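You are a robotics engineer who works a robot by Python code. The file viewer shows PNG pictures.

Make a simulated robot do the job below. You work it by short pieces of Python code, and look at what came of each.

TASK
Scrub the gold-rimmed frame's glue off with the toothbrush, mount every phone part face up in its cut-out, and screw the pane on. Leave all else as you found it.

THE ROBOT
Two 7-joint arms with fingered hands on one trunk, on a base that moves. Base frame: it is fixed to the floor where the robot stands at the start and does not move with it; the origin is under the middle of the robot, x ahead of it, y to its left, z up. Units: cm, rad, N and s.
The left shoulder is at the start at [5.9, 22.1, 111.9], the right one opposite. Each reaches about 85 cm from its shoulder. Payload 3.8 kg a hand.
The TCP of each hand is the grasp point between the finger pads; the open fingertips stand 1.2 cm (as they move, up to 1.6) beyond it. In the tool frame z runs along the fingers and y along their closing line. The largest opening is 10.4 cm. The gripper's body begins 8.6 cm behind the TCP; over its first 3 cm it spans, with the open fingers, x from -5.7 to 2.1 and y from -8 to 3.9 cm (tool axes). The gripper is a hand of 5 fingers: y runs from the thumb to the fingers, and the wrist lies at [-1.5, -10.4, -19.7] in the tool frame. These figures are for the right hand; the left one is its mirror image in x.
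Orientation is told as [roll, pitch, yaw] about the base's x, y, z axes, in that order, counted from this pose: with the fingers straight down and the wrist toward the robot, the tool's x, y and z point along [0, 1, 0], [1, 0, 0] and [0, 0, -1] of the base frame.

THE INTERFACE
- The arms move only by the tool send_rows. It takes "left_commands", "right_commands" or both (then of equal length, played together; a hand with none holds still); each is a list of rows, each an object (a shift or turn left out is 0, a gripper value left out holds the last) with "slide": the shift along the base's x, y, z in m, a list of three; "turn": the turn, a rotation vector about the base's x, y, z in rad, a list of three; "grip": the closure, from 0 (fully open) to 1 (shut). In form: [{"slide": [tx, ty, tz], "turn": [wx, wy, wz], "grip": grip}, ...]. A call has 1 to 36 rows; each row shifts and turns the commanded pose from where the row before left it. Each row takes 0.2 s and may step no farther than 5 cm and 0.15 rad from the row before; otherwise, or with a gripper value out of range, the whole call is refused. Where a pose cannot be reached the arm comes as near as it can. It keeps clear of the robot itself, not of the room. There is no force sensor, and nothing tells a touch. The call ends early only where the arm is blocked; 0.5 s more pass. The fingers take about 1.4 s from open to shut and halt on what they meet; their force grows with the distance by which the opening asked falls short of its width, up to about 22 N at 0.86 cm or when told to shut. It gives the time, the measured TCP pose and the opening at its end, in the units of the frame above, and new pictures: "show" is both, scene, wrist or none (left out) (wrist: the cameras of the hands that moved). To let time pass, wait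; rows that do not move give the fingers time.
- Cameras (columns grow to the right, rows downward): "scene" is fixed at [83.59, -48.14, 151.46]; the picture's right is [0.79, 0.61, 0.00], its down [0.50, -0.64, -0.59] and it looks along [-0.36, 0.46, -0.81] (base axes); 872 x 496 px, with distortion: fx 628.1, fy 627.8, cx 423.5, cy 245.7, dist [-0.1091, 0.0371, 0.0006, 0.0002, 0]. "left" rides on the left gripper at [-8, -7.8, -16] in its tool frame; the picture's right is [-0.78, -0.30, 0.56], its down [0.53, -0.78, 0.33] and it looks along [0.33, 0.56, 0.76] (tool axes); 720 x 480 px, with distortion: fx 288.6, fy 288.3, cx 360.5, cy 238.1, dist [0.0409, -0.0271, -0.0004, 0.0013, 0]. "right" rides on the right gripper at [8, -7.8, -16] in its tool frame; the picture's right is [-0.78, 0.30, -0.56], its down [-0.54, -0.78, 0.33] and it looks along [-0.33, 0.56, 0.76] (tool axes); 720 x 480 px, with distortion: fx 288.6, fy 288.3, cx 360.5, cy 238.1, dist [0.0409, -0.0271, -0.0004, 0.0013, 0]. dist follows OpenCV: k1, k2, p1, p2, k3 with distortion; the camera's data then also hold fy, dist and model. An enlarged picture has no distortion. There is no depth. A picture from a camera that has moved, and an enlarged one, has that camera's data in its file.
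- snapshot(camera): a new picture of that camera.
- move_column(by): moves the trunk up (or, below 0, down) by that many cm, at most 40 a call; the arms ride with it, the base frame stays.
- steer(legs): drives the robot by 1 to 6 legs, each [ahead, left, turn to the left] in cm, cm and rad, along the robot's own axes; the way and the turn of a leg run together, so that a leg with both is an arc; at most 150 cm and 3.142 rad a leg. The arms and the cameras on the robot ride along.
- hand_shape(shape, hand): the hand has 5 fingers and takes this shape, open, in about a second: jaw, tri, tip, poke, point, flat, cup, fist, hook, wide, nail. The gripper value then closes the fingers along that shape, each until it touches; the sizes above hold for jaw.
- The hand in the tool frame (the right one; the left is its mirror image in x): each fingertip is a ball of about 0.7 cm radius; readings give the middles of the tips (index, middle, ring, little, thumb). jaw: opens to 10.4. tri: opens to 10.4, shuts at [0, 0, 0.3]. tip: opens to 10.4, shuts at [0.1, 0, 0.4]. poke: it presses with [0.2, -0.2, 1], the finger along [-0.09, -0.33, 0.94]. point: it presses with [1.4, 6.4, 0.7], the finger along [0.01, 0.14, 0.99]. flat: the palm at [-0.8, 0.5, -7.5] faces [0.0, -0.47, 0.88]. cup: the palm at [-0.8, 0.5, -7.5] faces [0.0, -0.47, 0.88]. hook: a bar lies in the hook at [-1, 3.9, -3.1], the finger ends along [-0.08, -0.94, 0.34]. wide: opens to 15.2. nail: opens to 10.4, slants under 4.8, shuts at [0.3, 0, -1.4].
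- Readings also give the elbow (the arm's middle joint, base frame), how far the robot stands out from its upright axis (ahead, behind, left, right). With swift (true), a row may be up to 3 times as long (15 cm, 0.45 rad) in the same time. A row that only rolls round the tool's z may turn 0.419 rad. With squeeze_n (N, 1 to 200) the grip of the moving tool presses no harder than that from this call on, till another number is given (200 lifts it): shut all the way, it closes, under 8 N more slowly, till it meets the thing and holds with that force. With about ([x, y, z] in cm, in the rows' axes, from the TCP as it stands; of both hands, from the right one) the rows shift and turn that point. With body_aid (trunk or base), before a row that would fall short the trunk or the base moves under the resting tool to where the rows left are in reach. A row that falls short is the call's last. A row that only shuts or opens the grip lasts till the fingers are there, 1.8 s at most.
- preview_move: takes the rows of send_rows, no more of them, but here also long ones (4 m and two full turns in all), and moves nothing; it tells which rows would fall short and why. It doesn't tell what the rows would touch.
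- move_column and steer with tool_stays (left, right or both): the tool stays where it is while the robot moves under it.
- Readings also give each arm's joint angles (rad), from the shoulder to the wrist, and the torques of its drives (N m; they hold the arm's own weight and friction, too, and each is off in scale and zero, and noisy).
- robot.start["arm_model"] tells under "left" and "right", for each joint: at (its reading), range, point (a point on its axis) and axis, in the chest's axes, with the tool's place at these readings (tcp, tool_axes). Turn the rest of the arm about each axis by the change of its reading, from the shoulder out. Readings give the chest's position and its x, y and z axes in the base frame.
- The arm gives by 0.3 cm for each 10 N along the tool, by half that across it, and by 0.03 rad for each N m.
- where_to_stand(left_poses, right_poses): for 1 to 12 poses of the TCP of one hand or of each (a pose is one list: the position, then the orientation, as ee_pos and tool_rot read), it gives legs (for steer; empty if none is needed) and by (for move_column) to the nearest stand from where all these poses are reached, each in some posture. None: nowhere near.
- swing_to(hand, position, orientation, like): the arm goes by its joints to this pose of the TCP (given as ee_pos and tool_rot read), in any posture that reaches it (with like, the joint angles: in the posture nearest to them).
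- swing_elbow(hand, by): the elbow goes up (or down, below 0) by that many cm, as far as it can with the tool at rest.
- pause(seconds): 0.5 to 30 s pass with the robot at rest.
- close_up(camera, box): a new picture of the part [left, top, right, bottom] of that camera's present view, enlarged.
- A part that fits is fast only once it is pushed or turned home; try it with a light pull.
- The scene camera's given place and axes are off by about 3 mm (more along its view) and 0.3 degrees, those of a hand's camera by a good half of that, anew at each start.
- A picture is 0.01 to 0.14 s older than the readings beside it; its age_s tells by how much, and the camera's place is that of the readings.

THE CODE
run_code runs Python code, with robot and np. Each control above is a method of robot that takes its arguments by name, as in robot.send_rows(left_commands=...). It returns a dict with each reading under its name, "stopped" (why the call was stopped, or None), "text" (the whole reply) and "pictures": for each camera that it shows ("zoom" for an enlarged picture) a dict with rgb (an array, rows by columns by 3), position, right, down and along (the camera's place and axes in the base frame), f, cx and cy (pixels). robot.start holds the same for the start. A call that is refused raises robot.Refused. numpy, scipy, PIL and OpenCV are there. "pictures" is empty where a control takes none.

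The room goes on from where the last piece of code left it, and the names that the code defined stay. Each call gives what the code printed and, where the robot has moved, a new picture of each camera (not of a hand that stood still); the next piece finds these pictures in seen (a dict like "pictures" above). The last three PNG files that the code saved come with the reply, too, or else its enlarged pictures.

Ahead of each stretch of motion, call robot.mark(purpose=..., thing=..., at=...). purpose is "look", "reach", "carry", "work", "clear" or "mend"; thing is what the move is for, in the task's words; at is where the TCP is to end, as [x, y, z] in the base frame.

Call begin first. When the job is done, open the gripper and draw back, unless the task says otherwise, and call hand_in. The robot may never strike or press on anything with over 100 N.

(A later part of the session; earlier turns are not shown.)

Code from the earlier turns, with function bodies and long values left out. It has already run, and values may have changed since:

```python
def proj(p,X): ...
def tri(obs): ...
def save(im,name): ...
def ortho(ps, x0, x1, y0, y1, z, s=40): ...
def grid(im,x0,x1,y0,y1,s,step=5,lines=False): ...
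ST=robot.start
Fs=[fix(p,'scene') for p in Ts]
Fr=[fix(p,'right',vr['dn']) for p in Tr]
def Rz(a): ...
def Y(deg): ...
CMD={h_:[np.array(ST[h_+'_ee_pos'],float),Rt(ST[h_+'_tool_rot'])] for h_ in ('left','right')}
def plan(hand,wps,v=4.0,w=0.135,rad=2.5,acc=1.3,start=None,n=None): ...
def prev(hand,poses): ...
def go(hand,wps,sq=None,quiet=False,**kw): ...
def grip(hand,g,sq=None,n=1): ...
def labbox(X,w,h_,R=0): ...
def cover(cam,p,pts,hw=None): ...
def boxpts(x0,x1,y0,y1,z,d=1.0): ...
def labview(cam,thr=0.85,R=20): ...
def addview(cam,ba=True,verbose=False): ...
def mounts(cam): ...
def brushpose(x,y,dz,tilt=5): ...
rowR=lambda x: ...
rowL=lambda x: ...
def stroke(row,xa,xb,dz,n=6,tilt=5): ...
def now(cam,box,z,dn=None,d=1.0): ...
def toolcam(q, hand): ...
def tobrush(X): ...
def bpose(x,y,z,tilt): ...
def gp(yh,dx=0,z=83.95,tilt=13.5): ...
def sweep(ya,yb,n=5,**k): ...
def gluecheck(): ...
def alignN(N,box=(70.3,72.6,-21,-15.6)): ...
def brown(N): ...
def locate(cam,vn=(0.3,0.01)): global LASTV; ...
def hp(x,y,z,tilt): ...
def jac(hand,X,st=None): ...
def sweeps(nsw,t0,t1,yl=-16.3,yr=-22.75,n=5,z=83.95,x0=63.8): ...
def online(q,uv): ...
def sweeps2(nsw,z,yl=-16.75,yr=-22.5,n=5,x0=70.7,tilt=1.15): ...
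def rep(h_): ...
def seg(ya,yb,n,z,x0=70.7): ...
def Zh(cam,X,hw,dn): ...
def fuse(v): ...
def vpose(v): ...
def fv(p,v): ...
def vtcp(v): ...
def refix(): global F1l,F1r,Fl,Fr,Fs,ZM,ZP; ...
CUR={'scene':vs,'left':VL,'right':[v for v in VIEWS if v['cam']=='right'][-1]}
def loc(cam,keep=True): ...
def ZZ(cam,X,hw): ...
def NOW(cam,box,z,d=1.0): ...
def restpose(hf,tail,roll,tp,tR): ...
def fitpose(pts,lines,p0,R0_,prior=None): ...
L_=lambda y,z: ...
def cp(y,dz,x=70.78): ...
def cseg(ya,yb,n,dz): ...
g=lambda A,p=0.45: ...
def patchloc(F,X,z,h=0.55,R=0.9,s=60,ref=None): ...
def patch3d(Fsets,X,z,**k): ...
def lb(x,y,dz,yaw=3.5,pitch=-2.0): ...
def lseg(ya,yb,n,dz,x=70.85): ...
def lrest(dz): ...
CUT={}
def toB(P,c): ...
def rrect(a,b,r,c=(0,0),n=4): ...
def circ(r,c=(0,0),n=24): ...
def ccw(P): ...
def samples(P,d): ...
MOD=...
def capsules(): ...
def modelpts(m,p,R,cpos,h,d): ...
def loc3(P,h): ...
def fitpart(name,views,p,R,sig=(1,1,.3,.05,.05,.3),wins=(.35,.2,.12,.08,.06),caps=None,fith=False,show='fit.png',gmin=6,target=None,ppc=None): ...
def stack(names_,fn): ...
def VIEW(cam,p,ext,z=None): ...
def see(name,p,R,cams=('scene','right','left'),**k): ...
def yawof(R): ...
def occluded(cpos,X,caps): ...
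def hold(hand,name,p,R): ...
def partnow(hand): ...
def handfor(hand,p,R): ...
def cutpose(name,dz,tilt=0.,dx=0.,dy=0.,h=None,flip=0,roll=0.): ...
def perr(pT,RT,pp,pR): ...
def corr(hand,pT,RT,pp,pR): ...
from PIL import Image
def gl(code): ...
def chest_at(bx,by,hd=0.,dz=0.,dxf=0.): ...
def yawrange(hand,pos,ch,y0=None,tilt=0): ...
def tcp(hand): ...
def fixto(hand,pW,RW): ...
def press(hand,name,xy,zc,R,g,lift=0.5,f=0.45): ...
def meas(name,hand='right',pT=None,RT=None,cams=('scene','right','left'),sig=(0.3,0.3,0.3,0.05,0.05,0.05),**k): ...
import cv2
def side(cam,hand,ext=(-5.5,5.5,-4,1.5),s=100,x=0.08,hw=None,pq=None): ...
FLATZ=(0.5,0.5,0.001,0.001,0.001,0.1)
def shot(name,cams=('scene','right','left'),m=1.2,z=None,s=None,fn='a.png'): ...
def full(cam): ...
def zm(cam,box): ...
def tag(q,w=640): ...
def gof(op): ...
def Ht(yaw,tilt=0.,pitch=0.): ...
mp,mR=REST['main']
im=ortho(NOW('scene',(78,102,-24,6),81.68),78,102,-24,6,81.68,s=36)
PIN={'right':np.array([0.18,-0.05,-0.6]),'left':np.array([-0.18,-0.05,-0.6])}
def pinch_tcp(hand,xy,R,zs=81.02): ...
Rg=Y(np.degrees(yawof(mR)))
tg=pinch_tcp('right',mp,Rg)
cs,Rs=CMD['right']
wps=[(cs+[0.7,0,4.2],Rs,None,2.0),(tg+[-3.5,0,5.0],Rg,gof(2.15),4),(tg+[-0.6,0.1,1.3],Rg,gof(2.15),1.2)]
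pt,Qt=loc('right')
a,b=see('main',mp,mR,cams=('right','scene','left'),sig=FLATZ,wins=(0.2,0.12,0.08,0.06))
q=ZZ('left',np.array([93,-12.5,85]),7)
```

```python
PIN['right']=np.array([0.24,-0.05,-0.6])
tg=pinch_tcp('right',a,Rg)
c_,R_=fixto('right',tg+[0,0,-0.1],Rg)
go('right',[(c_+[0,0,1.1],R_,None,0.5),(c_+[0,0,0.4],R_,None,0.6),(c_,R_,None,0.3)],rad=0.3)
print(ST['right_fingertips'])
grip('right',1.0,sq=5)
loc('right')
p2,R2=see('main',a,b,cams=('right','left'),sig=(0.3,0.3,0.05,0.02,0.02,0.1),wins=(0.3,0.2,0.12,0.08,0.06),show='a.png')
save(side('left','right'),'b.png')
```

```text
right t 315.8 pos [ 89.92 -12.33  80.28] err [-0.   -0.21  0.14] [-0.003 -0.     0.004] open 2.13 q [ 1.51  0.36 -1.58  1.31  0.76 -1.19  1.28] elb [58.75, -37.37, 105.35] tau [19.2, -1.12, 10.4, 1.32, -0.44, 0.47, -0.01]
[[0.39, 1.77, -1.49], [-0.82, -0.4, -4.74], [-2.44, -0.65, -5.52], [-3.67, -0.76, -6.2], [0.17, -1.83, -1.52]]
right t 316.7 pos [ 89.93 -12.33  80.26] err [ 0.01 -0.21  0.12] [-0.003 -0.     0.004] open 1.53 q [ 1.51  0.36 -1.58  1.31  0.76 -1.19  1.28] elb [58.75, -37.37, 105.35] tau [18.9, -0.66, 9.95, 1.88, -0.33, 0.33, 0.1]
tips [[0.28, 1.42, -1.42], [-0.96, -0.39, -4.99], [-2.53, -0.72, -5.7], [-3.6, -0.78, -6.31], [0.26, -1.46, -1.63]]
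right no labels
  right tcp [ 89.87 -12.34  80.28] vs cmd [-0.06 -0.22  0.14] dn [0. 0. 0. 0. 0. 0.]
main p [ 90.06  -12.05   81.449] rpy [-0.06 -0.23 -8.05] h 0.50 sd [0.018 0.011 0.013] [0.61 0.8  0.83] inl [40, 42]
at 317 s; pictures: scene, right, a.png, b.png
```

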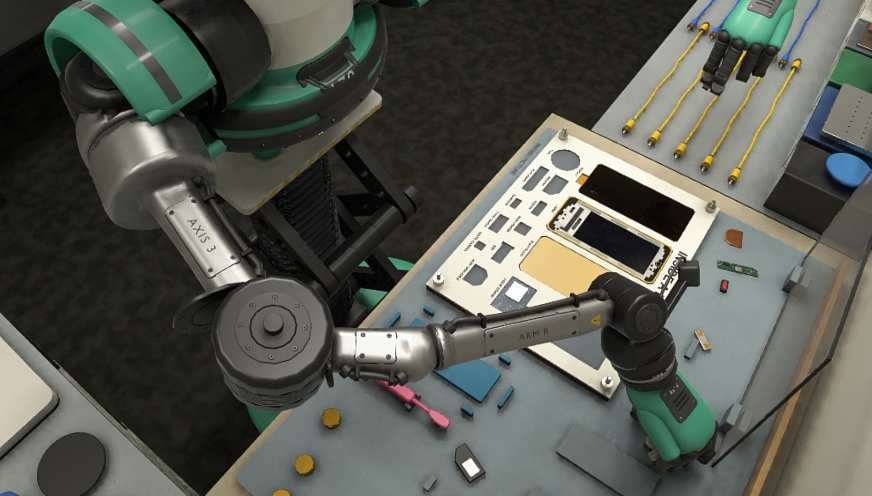

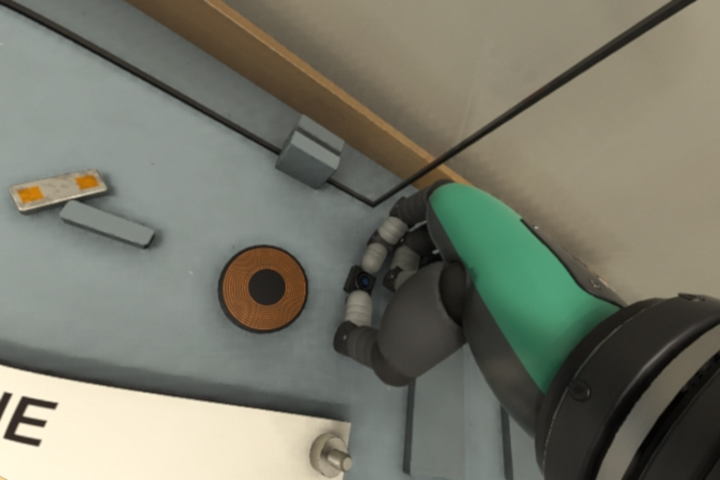

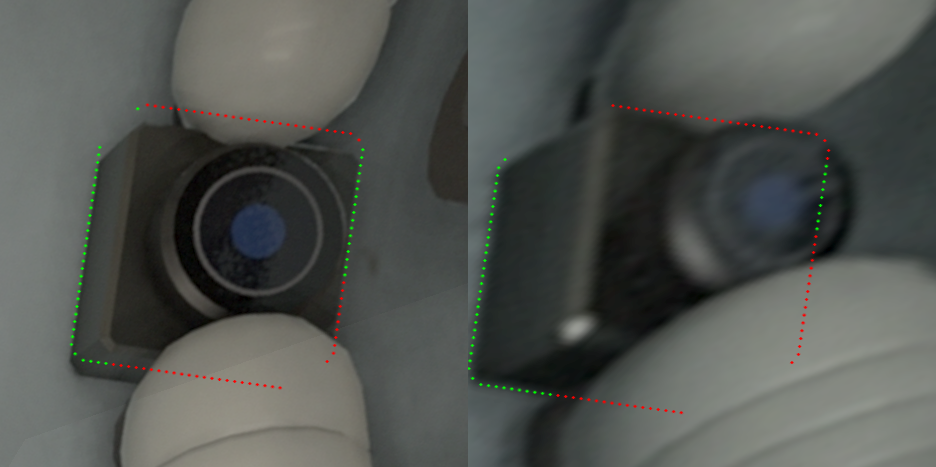

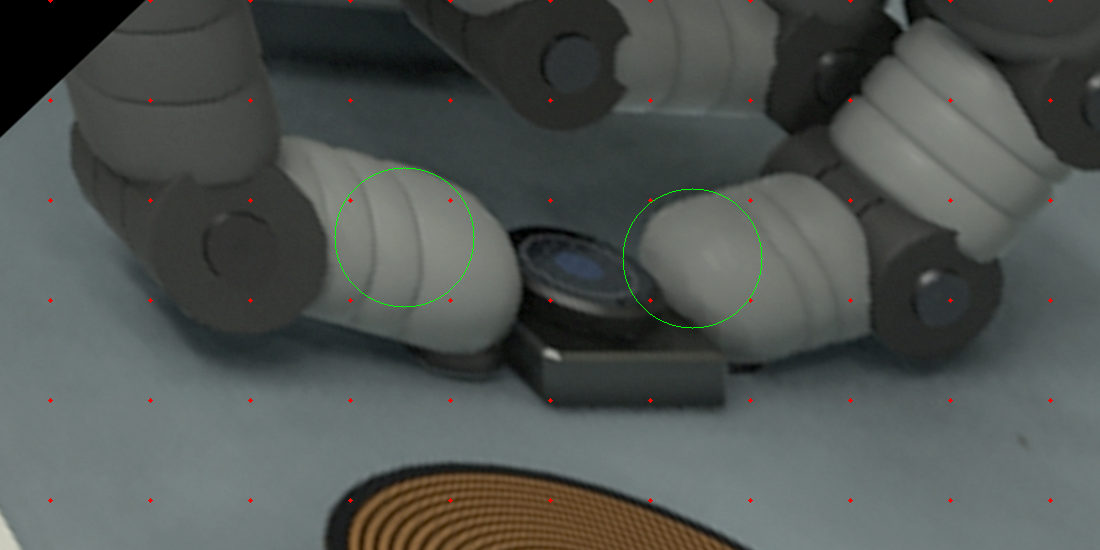

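```python
MOD['main']['H']=0.5
p2,R2=see('main',a+[-0.12,0,0],b,cams=('right',),sig=(0.2,0.2,0.001,0.001,0.001,0.1),wins=(0.12,0.08,0.06),show=None)
hold('right','main',p2,R2)
robot.mark(purpose='carry',thing='main camera',at=[60.8,2.3,81.8])
cs,Rs=CMD['right']
go('right',[(cs+[0,0,0.7],Rs,None,0.5),(cs+[-0.3,0,1.6],Rs,None,0.8)],rad=0.3)
print(ST['right_fingertips'])
pp,pR=meas('main',cams=('right','left'),sig=(0.2,0.2,0.2,0.1,0.1,0.1),wins=(0.2,0.12,0.08,0.06))
```

```text
main p [ 89.899 -11.997  81.515] rpy [ 0.01 -0.03 -7.9 ] h 0.50 sd [0.016 0.005 0.001] [0.06 0.06 0.63] inl [50]
right t 317.8 pos [ 89.64 -12.25  81.74] err [ 0.02 -0.13 -0.  ] [-0.003 -0.     0.004] open 1.46 q [ 1.55  0.38 -1.59  1.35  0.79 -1.21  1.29] elb [58.53, -37.48, 106.12] tau [19.78, -1.01, 10.85, 1.27, -0.41, 0.32, -0.04]
[[0.28, 1.42, -1.42], [-0.95, -0.34, -5.68], [-2.5, -0.59, -6.22], [-3.74, -0.63, -6.89], [0.38, -1.51, -1.55]]
right no labels
  right tcp [ 89.7  -12.22  81.71] vs cmd [ 0.08 -0.1  -0.03] dn [0. 0. 0. 0. 0. 0.]
main p [ 89.696 -11.856  82.93 ] rpy [-0.16 -1.58 -7.76] h 0.50 sd [0.02  0.013 0.019] [0.82 1.36 0.86] inl [49, 15]
 in hand:  to go [ 0.035 -0.027  0.019] [ 0.39  1.51 -0.11]
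at 318 s; pictures: scene, right, fit.png
```

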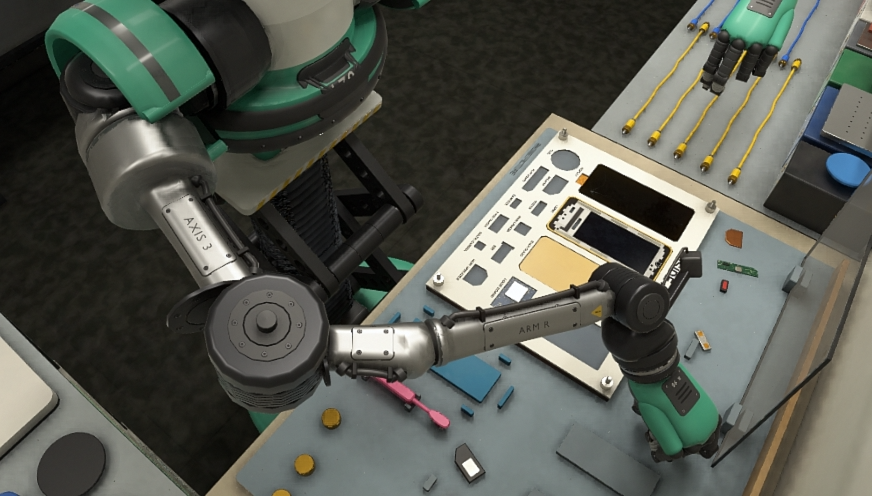

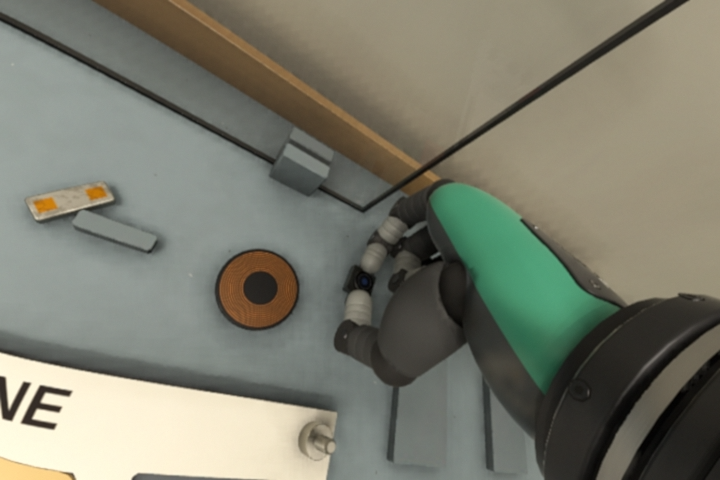

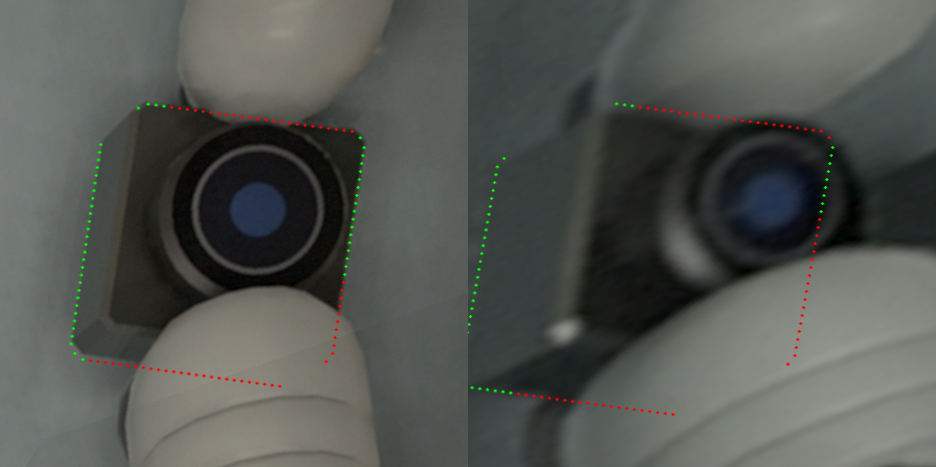

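```python
def carry(hand,name,label,pp,pR,dz=0.55,zc=84.8,tilt=0.,roll=0.,flip=0,via=None,v=3.8,dx=0,dy=0,check=True):
    hold(hand,name,pp,pR)
    pT,RT=cutpose(name,dz,tilt,flip=flip,roll=roll,dx=dx,dy=dy)
    c_,R_=corr(hand,pT,RT,pp,pR)
    cs,Rs=CMD[hand]
    d=c_-cs; d[2]=0; u=d/np.linalg.norm(d)
    wps=[(np.array([*(cs+u*1.0)[:2],max(zc,cs[2]+0.5)]),Rs,None,2.0)]
    if via: wps+=via
    wps+=[(np.array([*(c_-u*1.5)[:2],zc]),R_,None,v),(c_+[0,0,1.0],R_,None,2.0),(c_,R_,None,0.6)]
    if check:
        t=prev(hand,plan(hand,wps)); print(t)
        if 'every row' not in t: return None
    robot.mark(purpose='carry',thing=label,at=[float(x) for x in c_])
    go(hand,wps)
    return pT,RT
pn,Rn=partnow('right')
pT,RT=carry('right','main','main camera',pp,Rn)
SM=dict(sig=(0.15,0.15,0.15,0.04,0.04,0.05),wins=(0.12,0.08,0.06,0.04))
pp,pR=meas('main','right',pT,RT,**SM)
```

```text
every row is in reach
right t 320.8 pos [60.82  2.09 82.39] err [ 0.05 -0.14  0.23] [-0.002 -0.001  0.003] open 1.45 q [ 1.48  0.15 -1.7   2.06  0.65 -1.76  1.86] elb [59.05, -31.04, 104.01] tau [13.26, -1.34, 10.14, 2.15, -0.57, -0.2, -0.02]
right 12 labels, mean off [ 0.017 -0.012  0.   ] sd [0.05 0.02 0.  ]
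  right tcp [60.72  2.17 82.25] vs cmd [-0.05 -0.05  0.09] dn [-0.095  0.005  0.045 -0.001 -0.     0.   ]
main p [60.717  2.531 83.377] rpy [-4.07 -0.57  0.88] h 0.50 sd [0.008 0.008 0.01 ] [0.46 0.98 0.75] inl [27, 25, 15, 38]
 in hand:  to go [-0.054  0.001  0.093] [4.1  0.74 0.72]
 target:  to go [ 0.067 -0.047 -0.027] [4.06 0.66 0.76]
at 321 s; pictures: scene, right, fit.png
```

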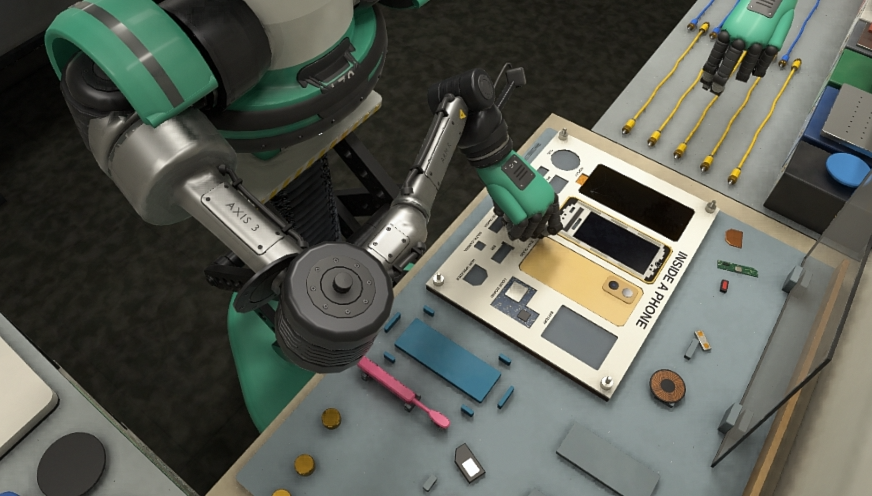

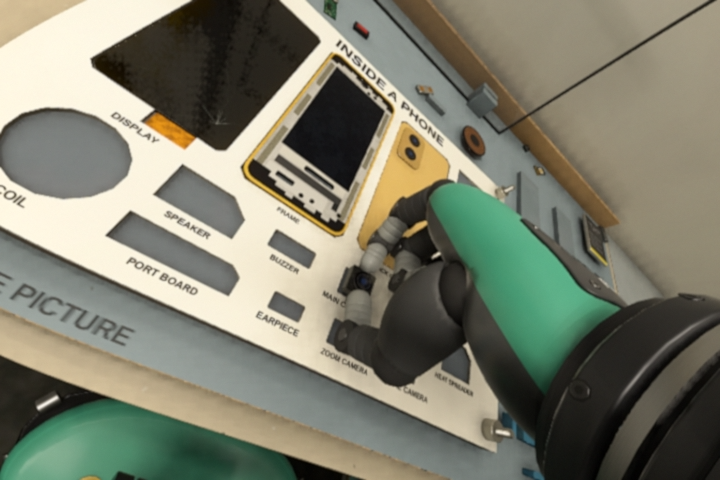

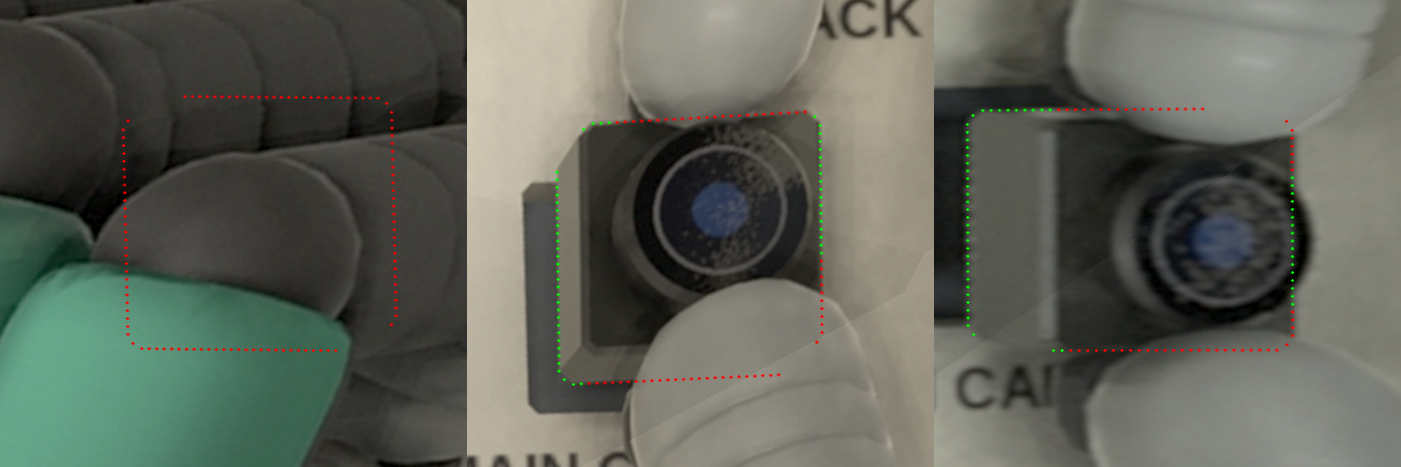

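```python
def berr(name,pp,pR,dz=0.,dx=0.,dy=0.,flip=0,per=360):
    bc=pp-pR[:,2]*MOD[name]['H']
    pT,RT=cutpose(name,dz,0,dx=dx,dy=dy,flip=flip); bt=pT-RT[:,2]*MOD[name]['H']
    da=np.degrees(yawof(RT)-yawof(pR)); da=(da+per/2)%per-per/2
    print('  bottom to go',np.round(bt-bc,3),'yaw',round(da,2))
    return bt-bc,da,bc
def settle(hand,name,pp,pR,dz=0.,dx=0.,dy=0.,flip=0,per=360,ky=1.0,v=0.22):
    e,da,bc=berr(name,pp,pR,dz,dx,dy,flip,per)
    Rd=Rz(np.radians(da*ky))
    pt,Qt=vtcp(CUR[hand]); cs,Rs=CMD[hand]
    c_=cs+e+(Rd@(pt-bc)-(pt-bc)); R_=Rd@Rs
    mid=c_.copy(); mid[2]=c_[2]+0.55*(cs[2]-c_[2])
    wps=[(mid,R_,None,v),(c_,R_,None,v)] if cs[2]-c_[2]>0.3 else [(c_,R_,None,v)]
    go(hand,wps,rad=0.08)
hold('right','main',pp,pR)
settle('right','main',pp,pR,dz=-0.03,ky=0.7)
SN=dict(sig=(0.06,0.06,0.06,0.02,0.02,0.02),wins=(0.06,0.05,0.04))
pp,pR=meas('main','right',**SN); berr('main',pp,pR)
```

```text
bottom to go [ 0.063 -0.009 -0.609] yaw 0.74
right t 321.7 pos [60.71  2.02 81.67] err [-0.13 -0.2   0.12] [-0.003 -0.     0.002] open 1.45 q [ 1.47  0.16 -1.72  2.06  0.64 -1.74  1.86] elb [58.91, -31.33, 103.6] tau [12.88, -1.14, 9.63, 2.42, -0.37, -0.23, 0.03]
right 11 labels, mean off [ 0.033 -0.051  0.   ] sd [0.05 0.01 0.  ]
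  right tcp [60.68  2.1  81.68] vs cmd [-0.16 -0.11  0.12] dn [-0.05  -0.042 -0.023 -0.001 -0.    -0.   ]
main p [60.682  2.589 82.889] rpy [-5.43 -0.31  1.48] h 0.50 sd [0.008 0.01  0.011] [0.57 0.76 0.66] inl [26, 8, 48]
 in hand:  to go [-0.018 -0.124 -0.086] [ 1.29 -0.26 -0.1 ]
  bottom to go [ 0.099 -0.056 -0.092] yaw 0.14
at 322 s; pictures: scene, right, fit.png
```

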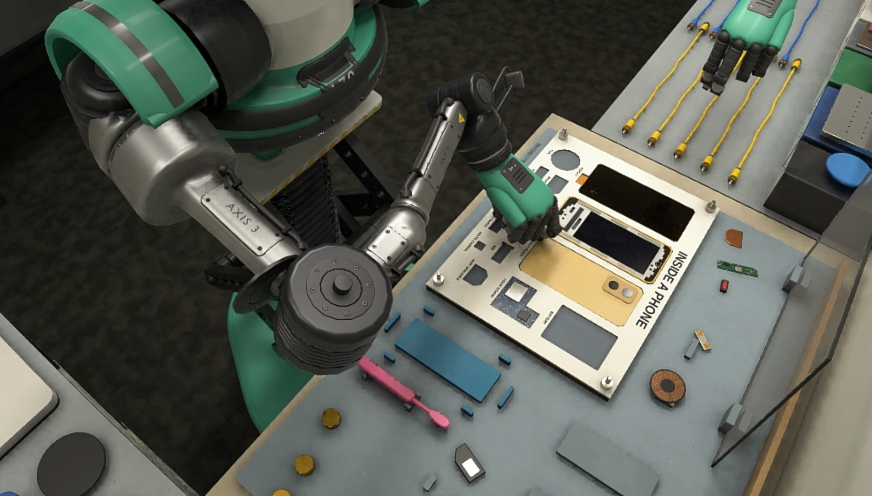

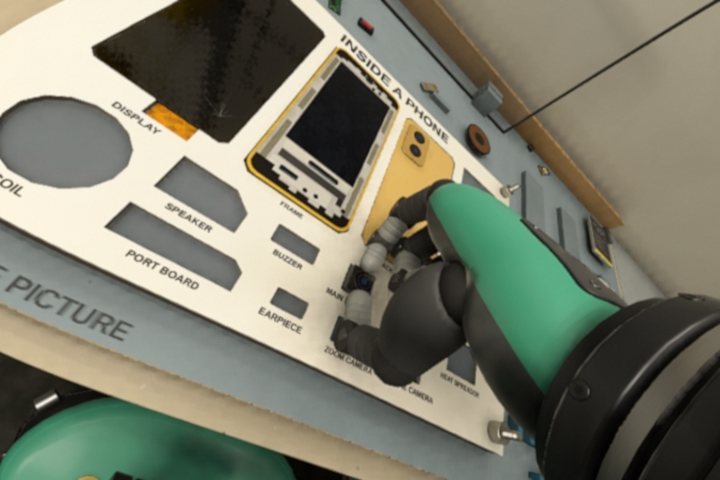

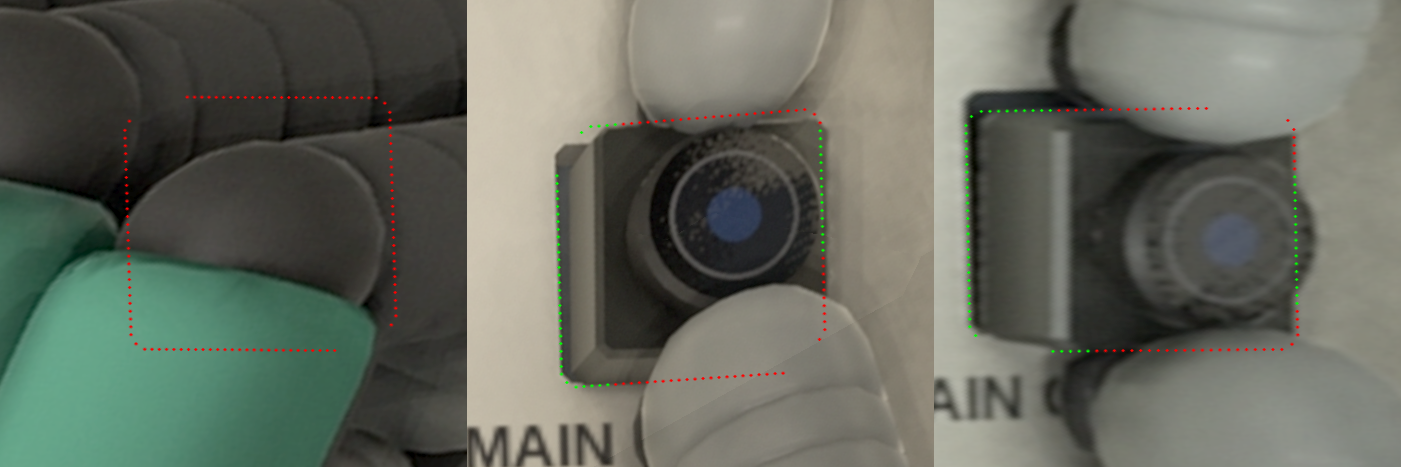

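```python
pn,Rn=partnow('right')
cs,Rs=CMD['right']
go('right',[(cs+[0.125,0.06,-0.03],Rs,None,0.15)])
loc('right'); pn,Rn=partnow('right'); berr('main',pn,Rn)
shot('main',cams=('right','left'),m=0.9)
```

```text
right t 322.4 pos [61.04  2.1  81.54] err [ 0.08 -0.18  0.02] [-0.003 -0.     0.002] open 1.46 q [ 1.47  0.16 -1.72  2.05  0.63 -1.74  1.85] elb [58.91, -31.33, 103.6] tau [13.41, -1.36, 9.53, 2.06, -0.4, -0.45, 0.02]
right 11 labels, mean off [ 0.009 -0.077  0.   ] sd [0.003 0.005 0.   ]
  right tcp [60.81  2.11 81.6 ] vs cmd [-0.15 -0.17  0.08] dn [-0.054  0.054 -0.109 -0.     0.    -0.   ]
  bottom to go [-0.021  0.054  0.073] yaw 0.22
at 322 s; pictures: scene, a.png
```

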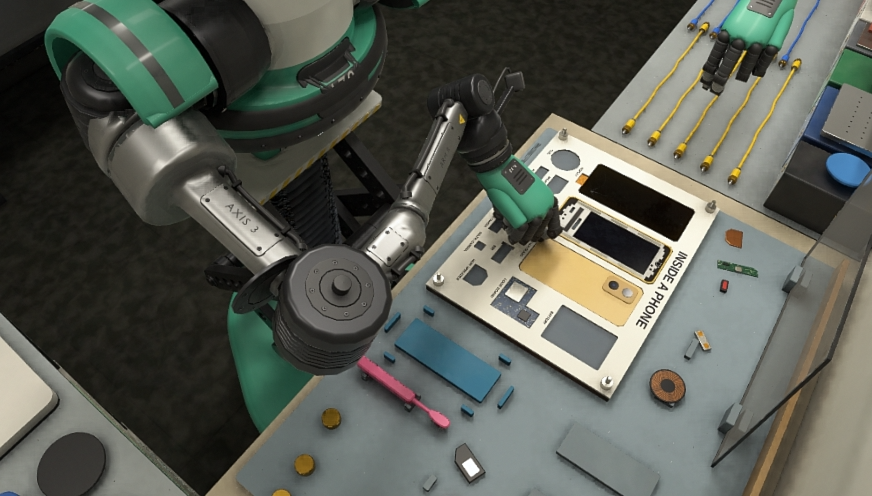

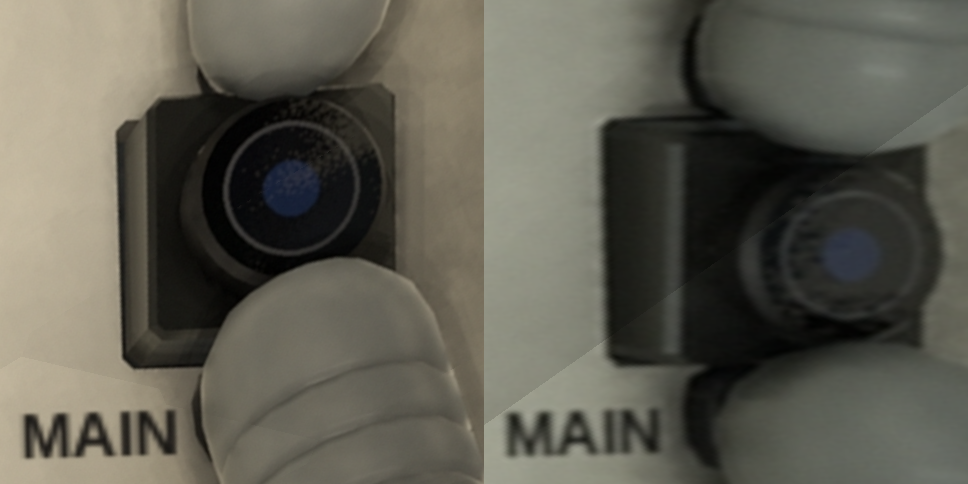

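```python
robot.mark(purpose='clear',thing='main camera',at=[float(x) for x in CMD['right'][0]])
grip('right',gof(2.0),sq=5)
loc('right')
pS,RS=cutpose('main',-0.3,0)
shot('main',cams=('right','left'),m=0.9,z=82.5)
def lens(cams=('right','left'),c0=None):
    obs=[]
    for cam in cams:
        q=ZZ(cam,c0,1.6); q=q[0] if isinstance(q,list) else q
        a_=q['rgb'].astype(float); m_=(a_[...,2]-a_[...,0]>22)&(a_[...,2]>a_[...,1]+8)
        nl,lb_,st,ce=cv2.connectedComponentsWithStats(m_.astype(np.uint8))
        u0=proj(q,np.array([c0]))[0]
        k=max(range(1,nl),key=lambda i:st[i,4]/(1+np.linalg.norm(ce[i]-u0)/30)**2)
        obs.append((q,tuple(ce[k])))
    return tri(obs)
print(lens(c0=pS+[0,0,0.25]),pS)
```

```text
right t 323.2 pos [61.05  2.1  81.53] err [ 0.09 -0.18  0.01] [-0.003 -0.     0.002] open 1.99 q [ 1.47  0.16 -1.72  2.05  0.63 -1.74  1.85] elb [58.91, -31.33, 103.6] tau [13.12, -1.5, 10.11, 2.16, -0.49, -0.28, 0.01]
tips [[0.36, 1.61, -1.37], [-0.95, -0.34, -5.68], [-2.5, -0.59, -6.22], [-3.74, -0.63, -6.89], [0.3, -1.77, -1.52]]
right 11 labels, mean off [ 0.008 -0.079  0.   ] sd [0.003 0.006 0.   ]
  right tcp [60.82  2.11 81.58] vs cmd [-0.14 -0.16  0.06] dn [-0.058  0.049 -0.106 -0.     0.    -0.   ]
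(array([60.74953679,  2.30308656, 82.71586812]), [0.035640309163964934, 0.035640309163970686]) [60.78493025  2.48592662 82.50010311]
at 323 s; pictures: scene, right, a.png
```

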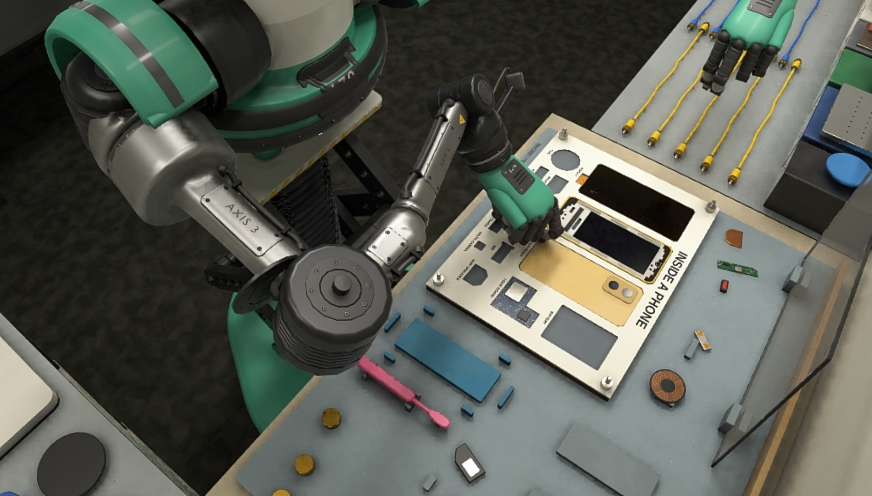

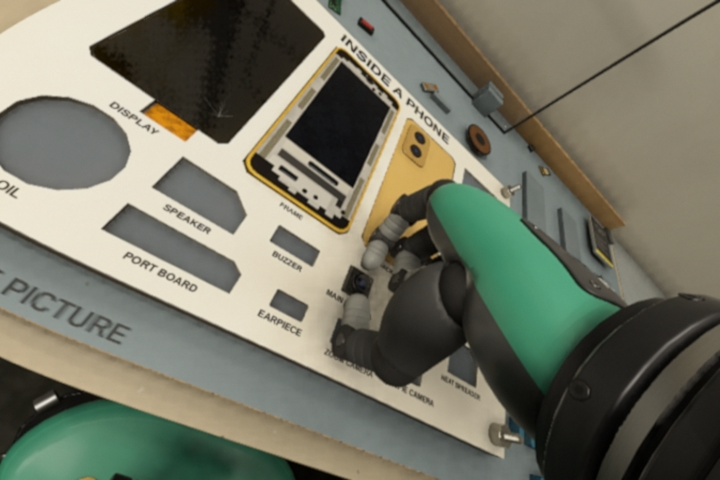

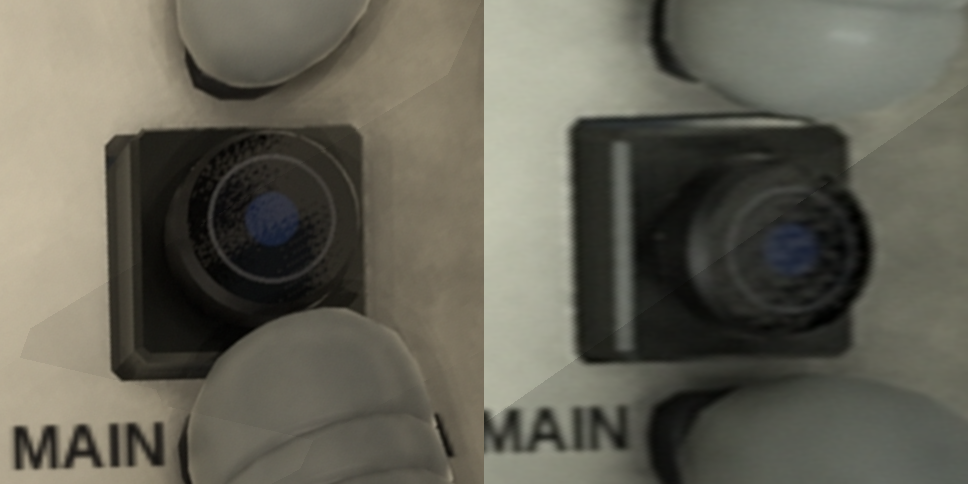

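```python
cs,Rs=CMD['right']; cs=cs.copy()
robot.mark(purpose='work',thing='main camera',at=[60.8,2.2,82.1])
go('right',[(cs+[0,0,1.0],Rs,gof(1.9),0.5),(cs+[0,0.03,0.9],Rs,gof(0.2),0.05),(cs+[0,0.03,-0.05],Rs,gof(0.2),0.3)],rad=0.05,sq=200)
print(ST['right_fingertips']); loc('right')
go('right',[(cs+[0,0,0.95],Rs,gof(0.4),0.5),(cs+[0,0,0.9],Rs,gof(2.0),0.05),(cs+[0,0,-0.03],Rs,gof(2.0),0.4)],rad=0.05)
loc('right')
L0=lens(c0=pS+[0,0,0.25]); print(L0)
grip('right',1.0,sq=4)
loc('right')
L1=lens(c0=pS+[0,0,0.25]); print(L1)
go('right',[(cs+[0,0,0.33],Rs,None,0.15)])
loc('right')
L2=lens(c0=pS+[0,0,0.35]); print(L2)
shot('main',cams=('right','left'),m=0.9,z=82.5)
```

```text
right t 326.6 pos [61.08  2.2  82.08] err [ 0.12 -0.11  0.61] [ 0.002 -0.006 -0.   ] open 0.01 q [ 1.48  0.15 -1.71  2.05  0.64 -1.73  1.86] elb [59.19, -31.2, 103.81] tau [10.86, -0.49, 5.53, 1.81, 0.62, -0.41, -0.18]
[[0.44, 0.41, -1.48], [-0.9, -0.31, -5.31], [-2.43, -0.67, -6.1], [-3.54, -0.82, -6.65], [0.21, -0.59, -1.62]]
right 13 labels, mean off [ 0.029 -0.131  0.   ] sd [0.023 0.012 0.   ]
  right tcp [60.99  2.3  82.02] vs cmd [ 0.02 -0.01  0.55] dn [-0.119 -0.013 -0.038 -0.    -0.    -0.001]
right t 328.5 pos [60.89  2.13 81.55] err [-0.07 -0.15  0.06] [ 0.    -0.002  0.001] open 1.98 q [ 1.48  0.15 -1.72  2.05  0.63 -1.74  1.86] elb [59.3, -31.34, 103.34] tau [13.2, -1.19, 9.73, 2.42, -0.33, -0.22, 0.05]
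right 11 labels, mean off [0.001 0.091 0.   ] sd [0.022 0.011 0.   ]
  right tcp [60.82  2.25 81.61] vs cmd [-0.14 -0.03  0.12] dn [-0.014  0.004 -0.03  -0.     0.    -0.   ]
Traceback (most recent call last):
  File "code145", line 8, in <module>
    L0=lens(c0=pS+[0,0,0.25]); print(L0)
  File "code144", line 14, in lens
    k=max(range(1,nl),key=lambda i:st[i,4]/(1+np.linalg.norm(ce[i]-u0)/30)**2)
ValueError: max() iterable argument is empty
at 329 s; pictures: scene, 3902_zoom.png, 3904_zoom.png, 3906_zoom.png
```

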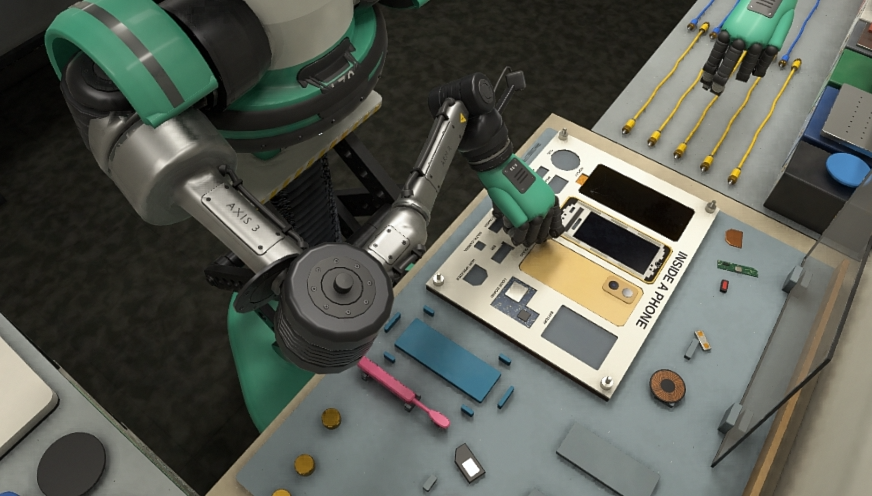

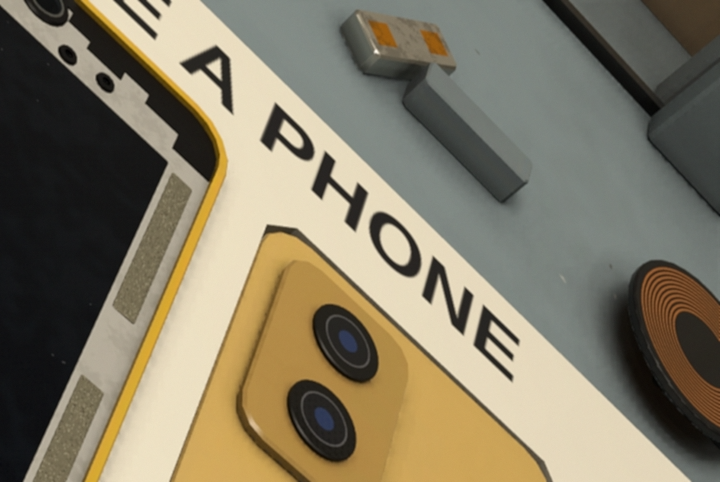

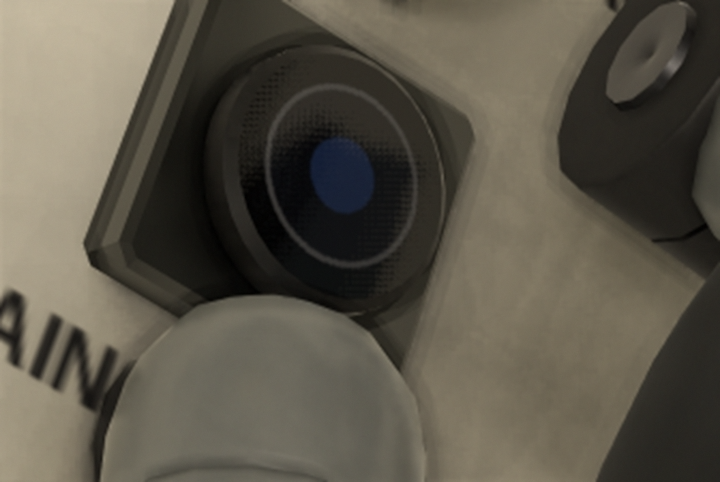

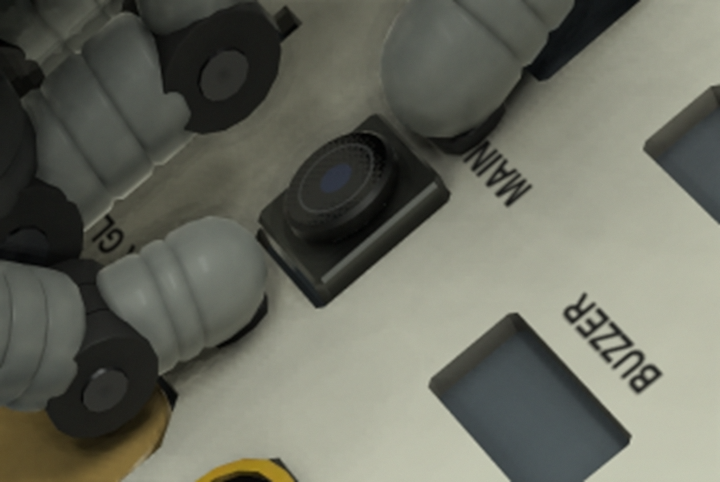

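```python
def zl(): 
    q=ZZ('left',pS+[0,0,0.2],1.6); return (q[0] if isinstance(q,list) else q)['rgb'][90:400,200:520]
i0=zl()
grip('right',1.0,sq=4)
i1=zl()
go('right',[(cs+[0,0,0.3],Rs,None,0.15)])
i2=zl(); loc('right')
Image.fromarray(np.hstack([i0,i1,i2])).resize((1440,465)).save('a.png')
```

```text
right t 329.6 pos [60.88  2.1  81.6 ] err [-0.08 -0.18  0.11] [ 0.    -0.002  0.001] open 1.28 q [ 1.48  0.15 -1.72  2.05  0.64 -1.74  1.86] elb [59.0, -31.41, 103.78] tau [13.54, -1.39, 9.83, 1.85, -0.4, -0.06, -0.02]
tips [[0.49, 1.25, -1.3], [-0.78, -0.44, -5.09], [-2.44, -0.66, -5.9], [-3.59, -0.78, -6.41], [0.29, -1.57, -1.54]]
right t 330.5 pos [61.05  2.11 81.85] err [ 0.09 -0.17  0.03] [-0.002 -0.002  0.003] open 1.22 q [ 1.48  0.15 -1.71  2.05  0.64 -1.74  1.86] elb [59.2, -31.05, 103.72] tau [13.77, -1.5, 10.22, 2.23, -0.44, -0.35, -0.02]
right 12 labels, mean off [-0.011 -0.089  0.   ] sd [0.018 0.005 0.   ]
  right tcp [60.87  2.26 81.89] vs cmd [-0.09 -0.02  0.07] dn [-0.091 -0.021 -0.094 -0.001 -0.001  0.001]
at 331 s; pictures: scene, right, a.png
```

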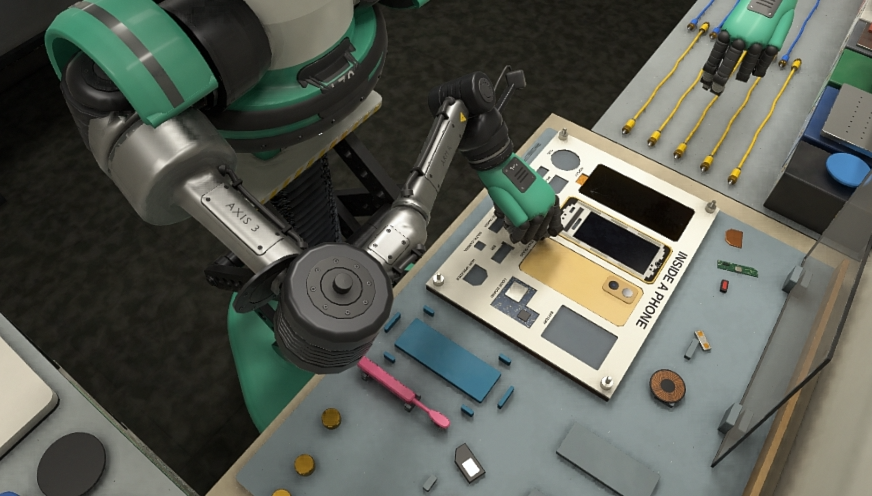

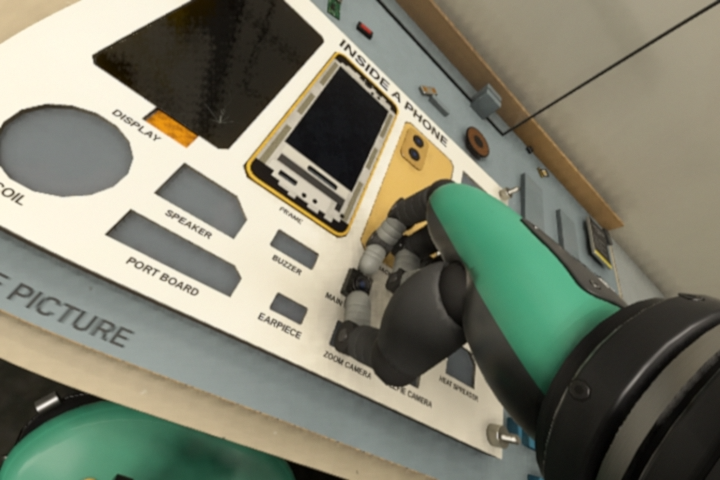

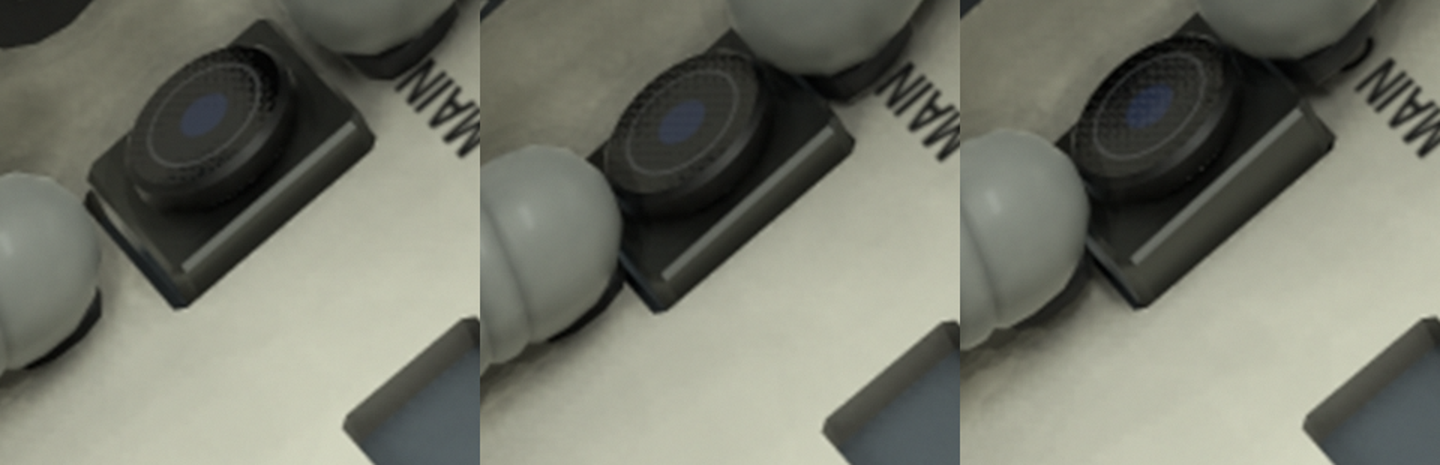

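```python
robot.mark(purpose='carry',thing='main camera',at=[60.85,2.25,81.6])
go('right',[(cs+[0,0,-0.03],Rs,None,0.2)])
robot.mark(purpose='clear',thing='main camera',at=[60.85,2.25,81.6])
grip('right',gof(2.0),sq=4)
i3=zl(); loc('right')
Image.fromarray(np.hstack([i0,i3])).resize((960,465)).save('a.png')
im=ortho(NOW('scene',(68,80,-36,-23),81.4),68,80,-36,-23,81.4,s=60); save(grid(im,68,80,-36,-23,60,step=1),'b.png')
MOD['speaker']['H']=MOD['speaker']['h']
sp,sR=fitpart('speaker',[Fs,Fr,F1r],np.array([73.7,-28.4,81.47]),Rz(np.radians(-109)),sig=(1,1,0.2,0.001,0.001,0.3),caps=[],fith=True)[:2]
```

```text
right t 331.3 pos [60.83  2.11 81.67] err [-0.13 -0.17  0.18] [-0.002 -0.002  0.003] open 1.23 q [ 1.47  0.16 -1.72  2.05  0.63 -1.74  1.86] elb [59.39, -31.29, 103.72] tau [12.81, -1.2, 9.51, 2.31, -0.27, -0.38, -0.02]
right t 332.5 pos [60.83  2.1  81.65] err [-0.13 -0.18  0.16] [-0.002 -0.002  0.003] open 1.91 q [ 1.47  0.16 -1.72  2.05  0.63 -1.74  1.86] elb [59.39, -31.29, 103.72] tau [13.48, -1.7, 9.5, 1.61, -0.28, -0.49, -0.05]
tips [[0.28, 1.73, -1.27], [-0.8, -0.35, -5.36], [-2.48, -0.68, -6.14], [-3.55, -0.71, -6.73], [0.3, -1.79, -1.52]]
right 11 labels, mean off [ 0.017 -0.046  0.   ] sd [0.078 0.046 0.   ]
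  right tcp [60.87  2.15 81.66] vs cmd [-0.09 -0.12  0.16] dn [-0.03  -0.054  0.06  -0.    -0.     0.001]
speaker p [ 73.736 -28.534  81.579] rpy [ 2.0000e-02  0.0000e+00 -1.0881e+02] h 0.52 sd [0.005 0.003 0.007] [0.06 0.06 0.11] inl [89, 23, 66, 57, 33, 24]
at 332 s; pictures: scene, right, a.png, b.png, fit.png
```

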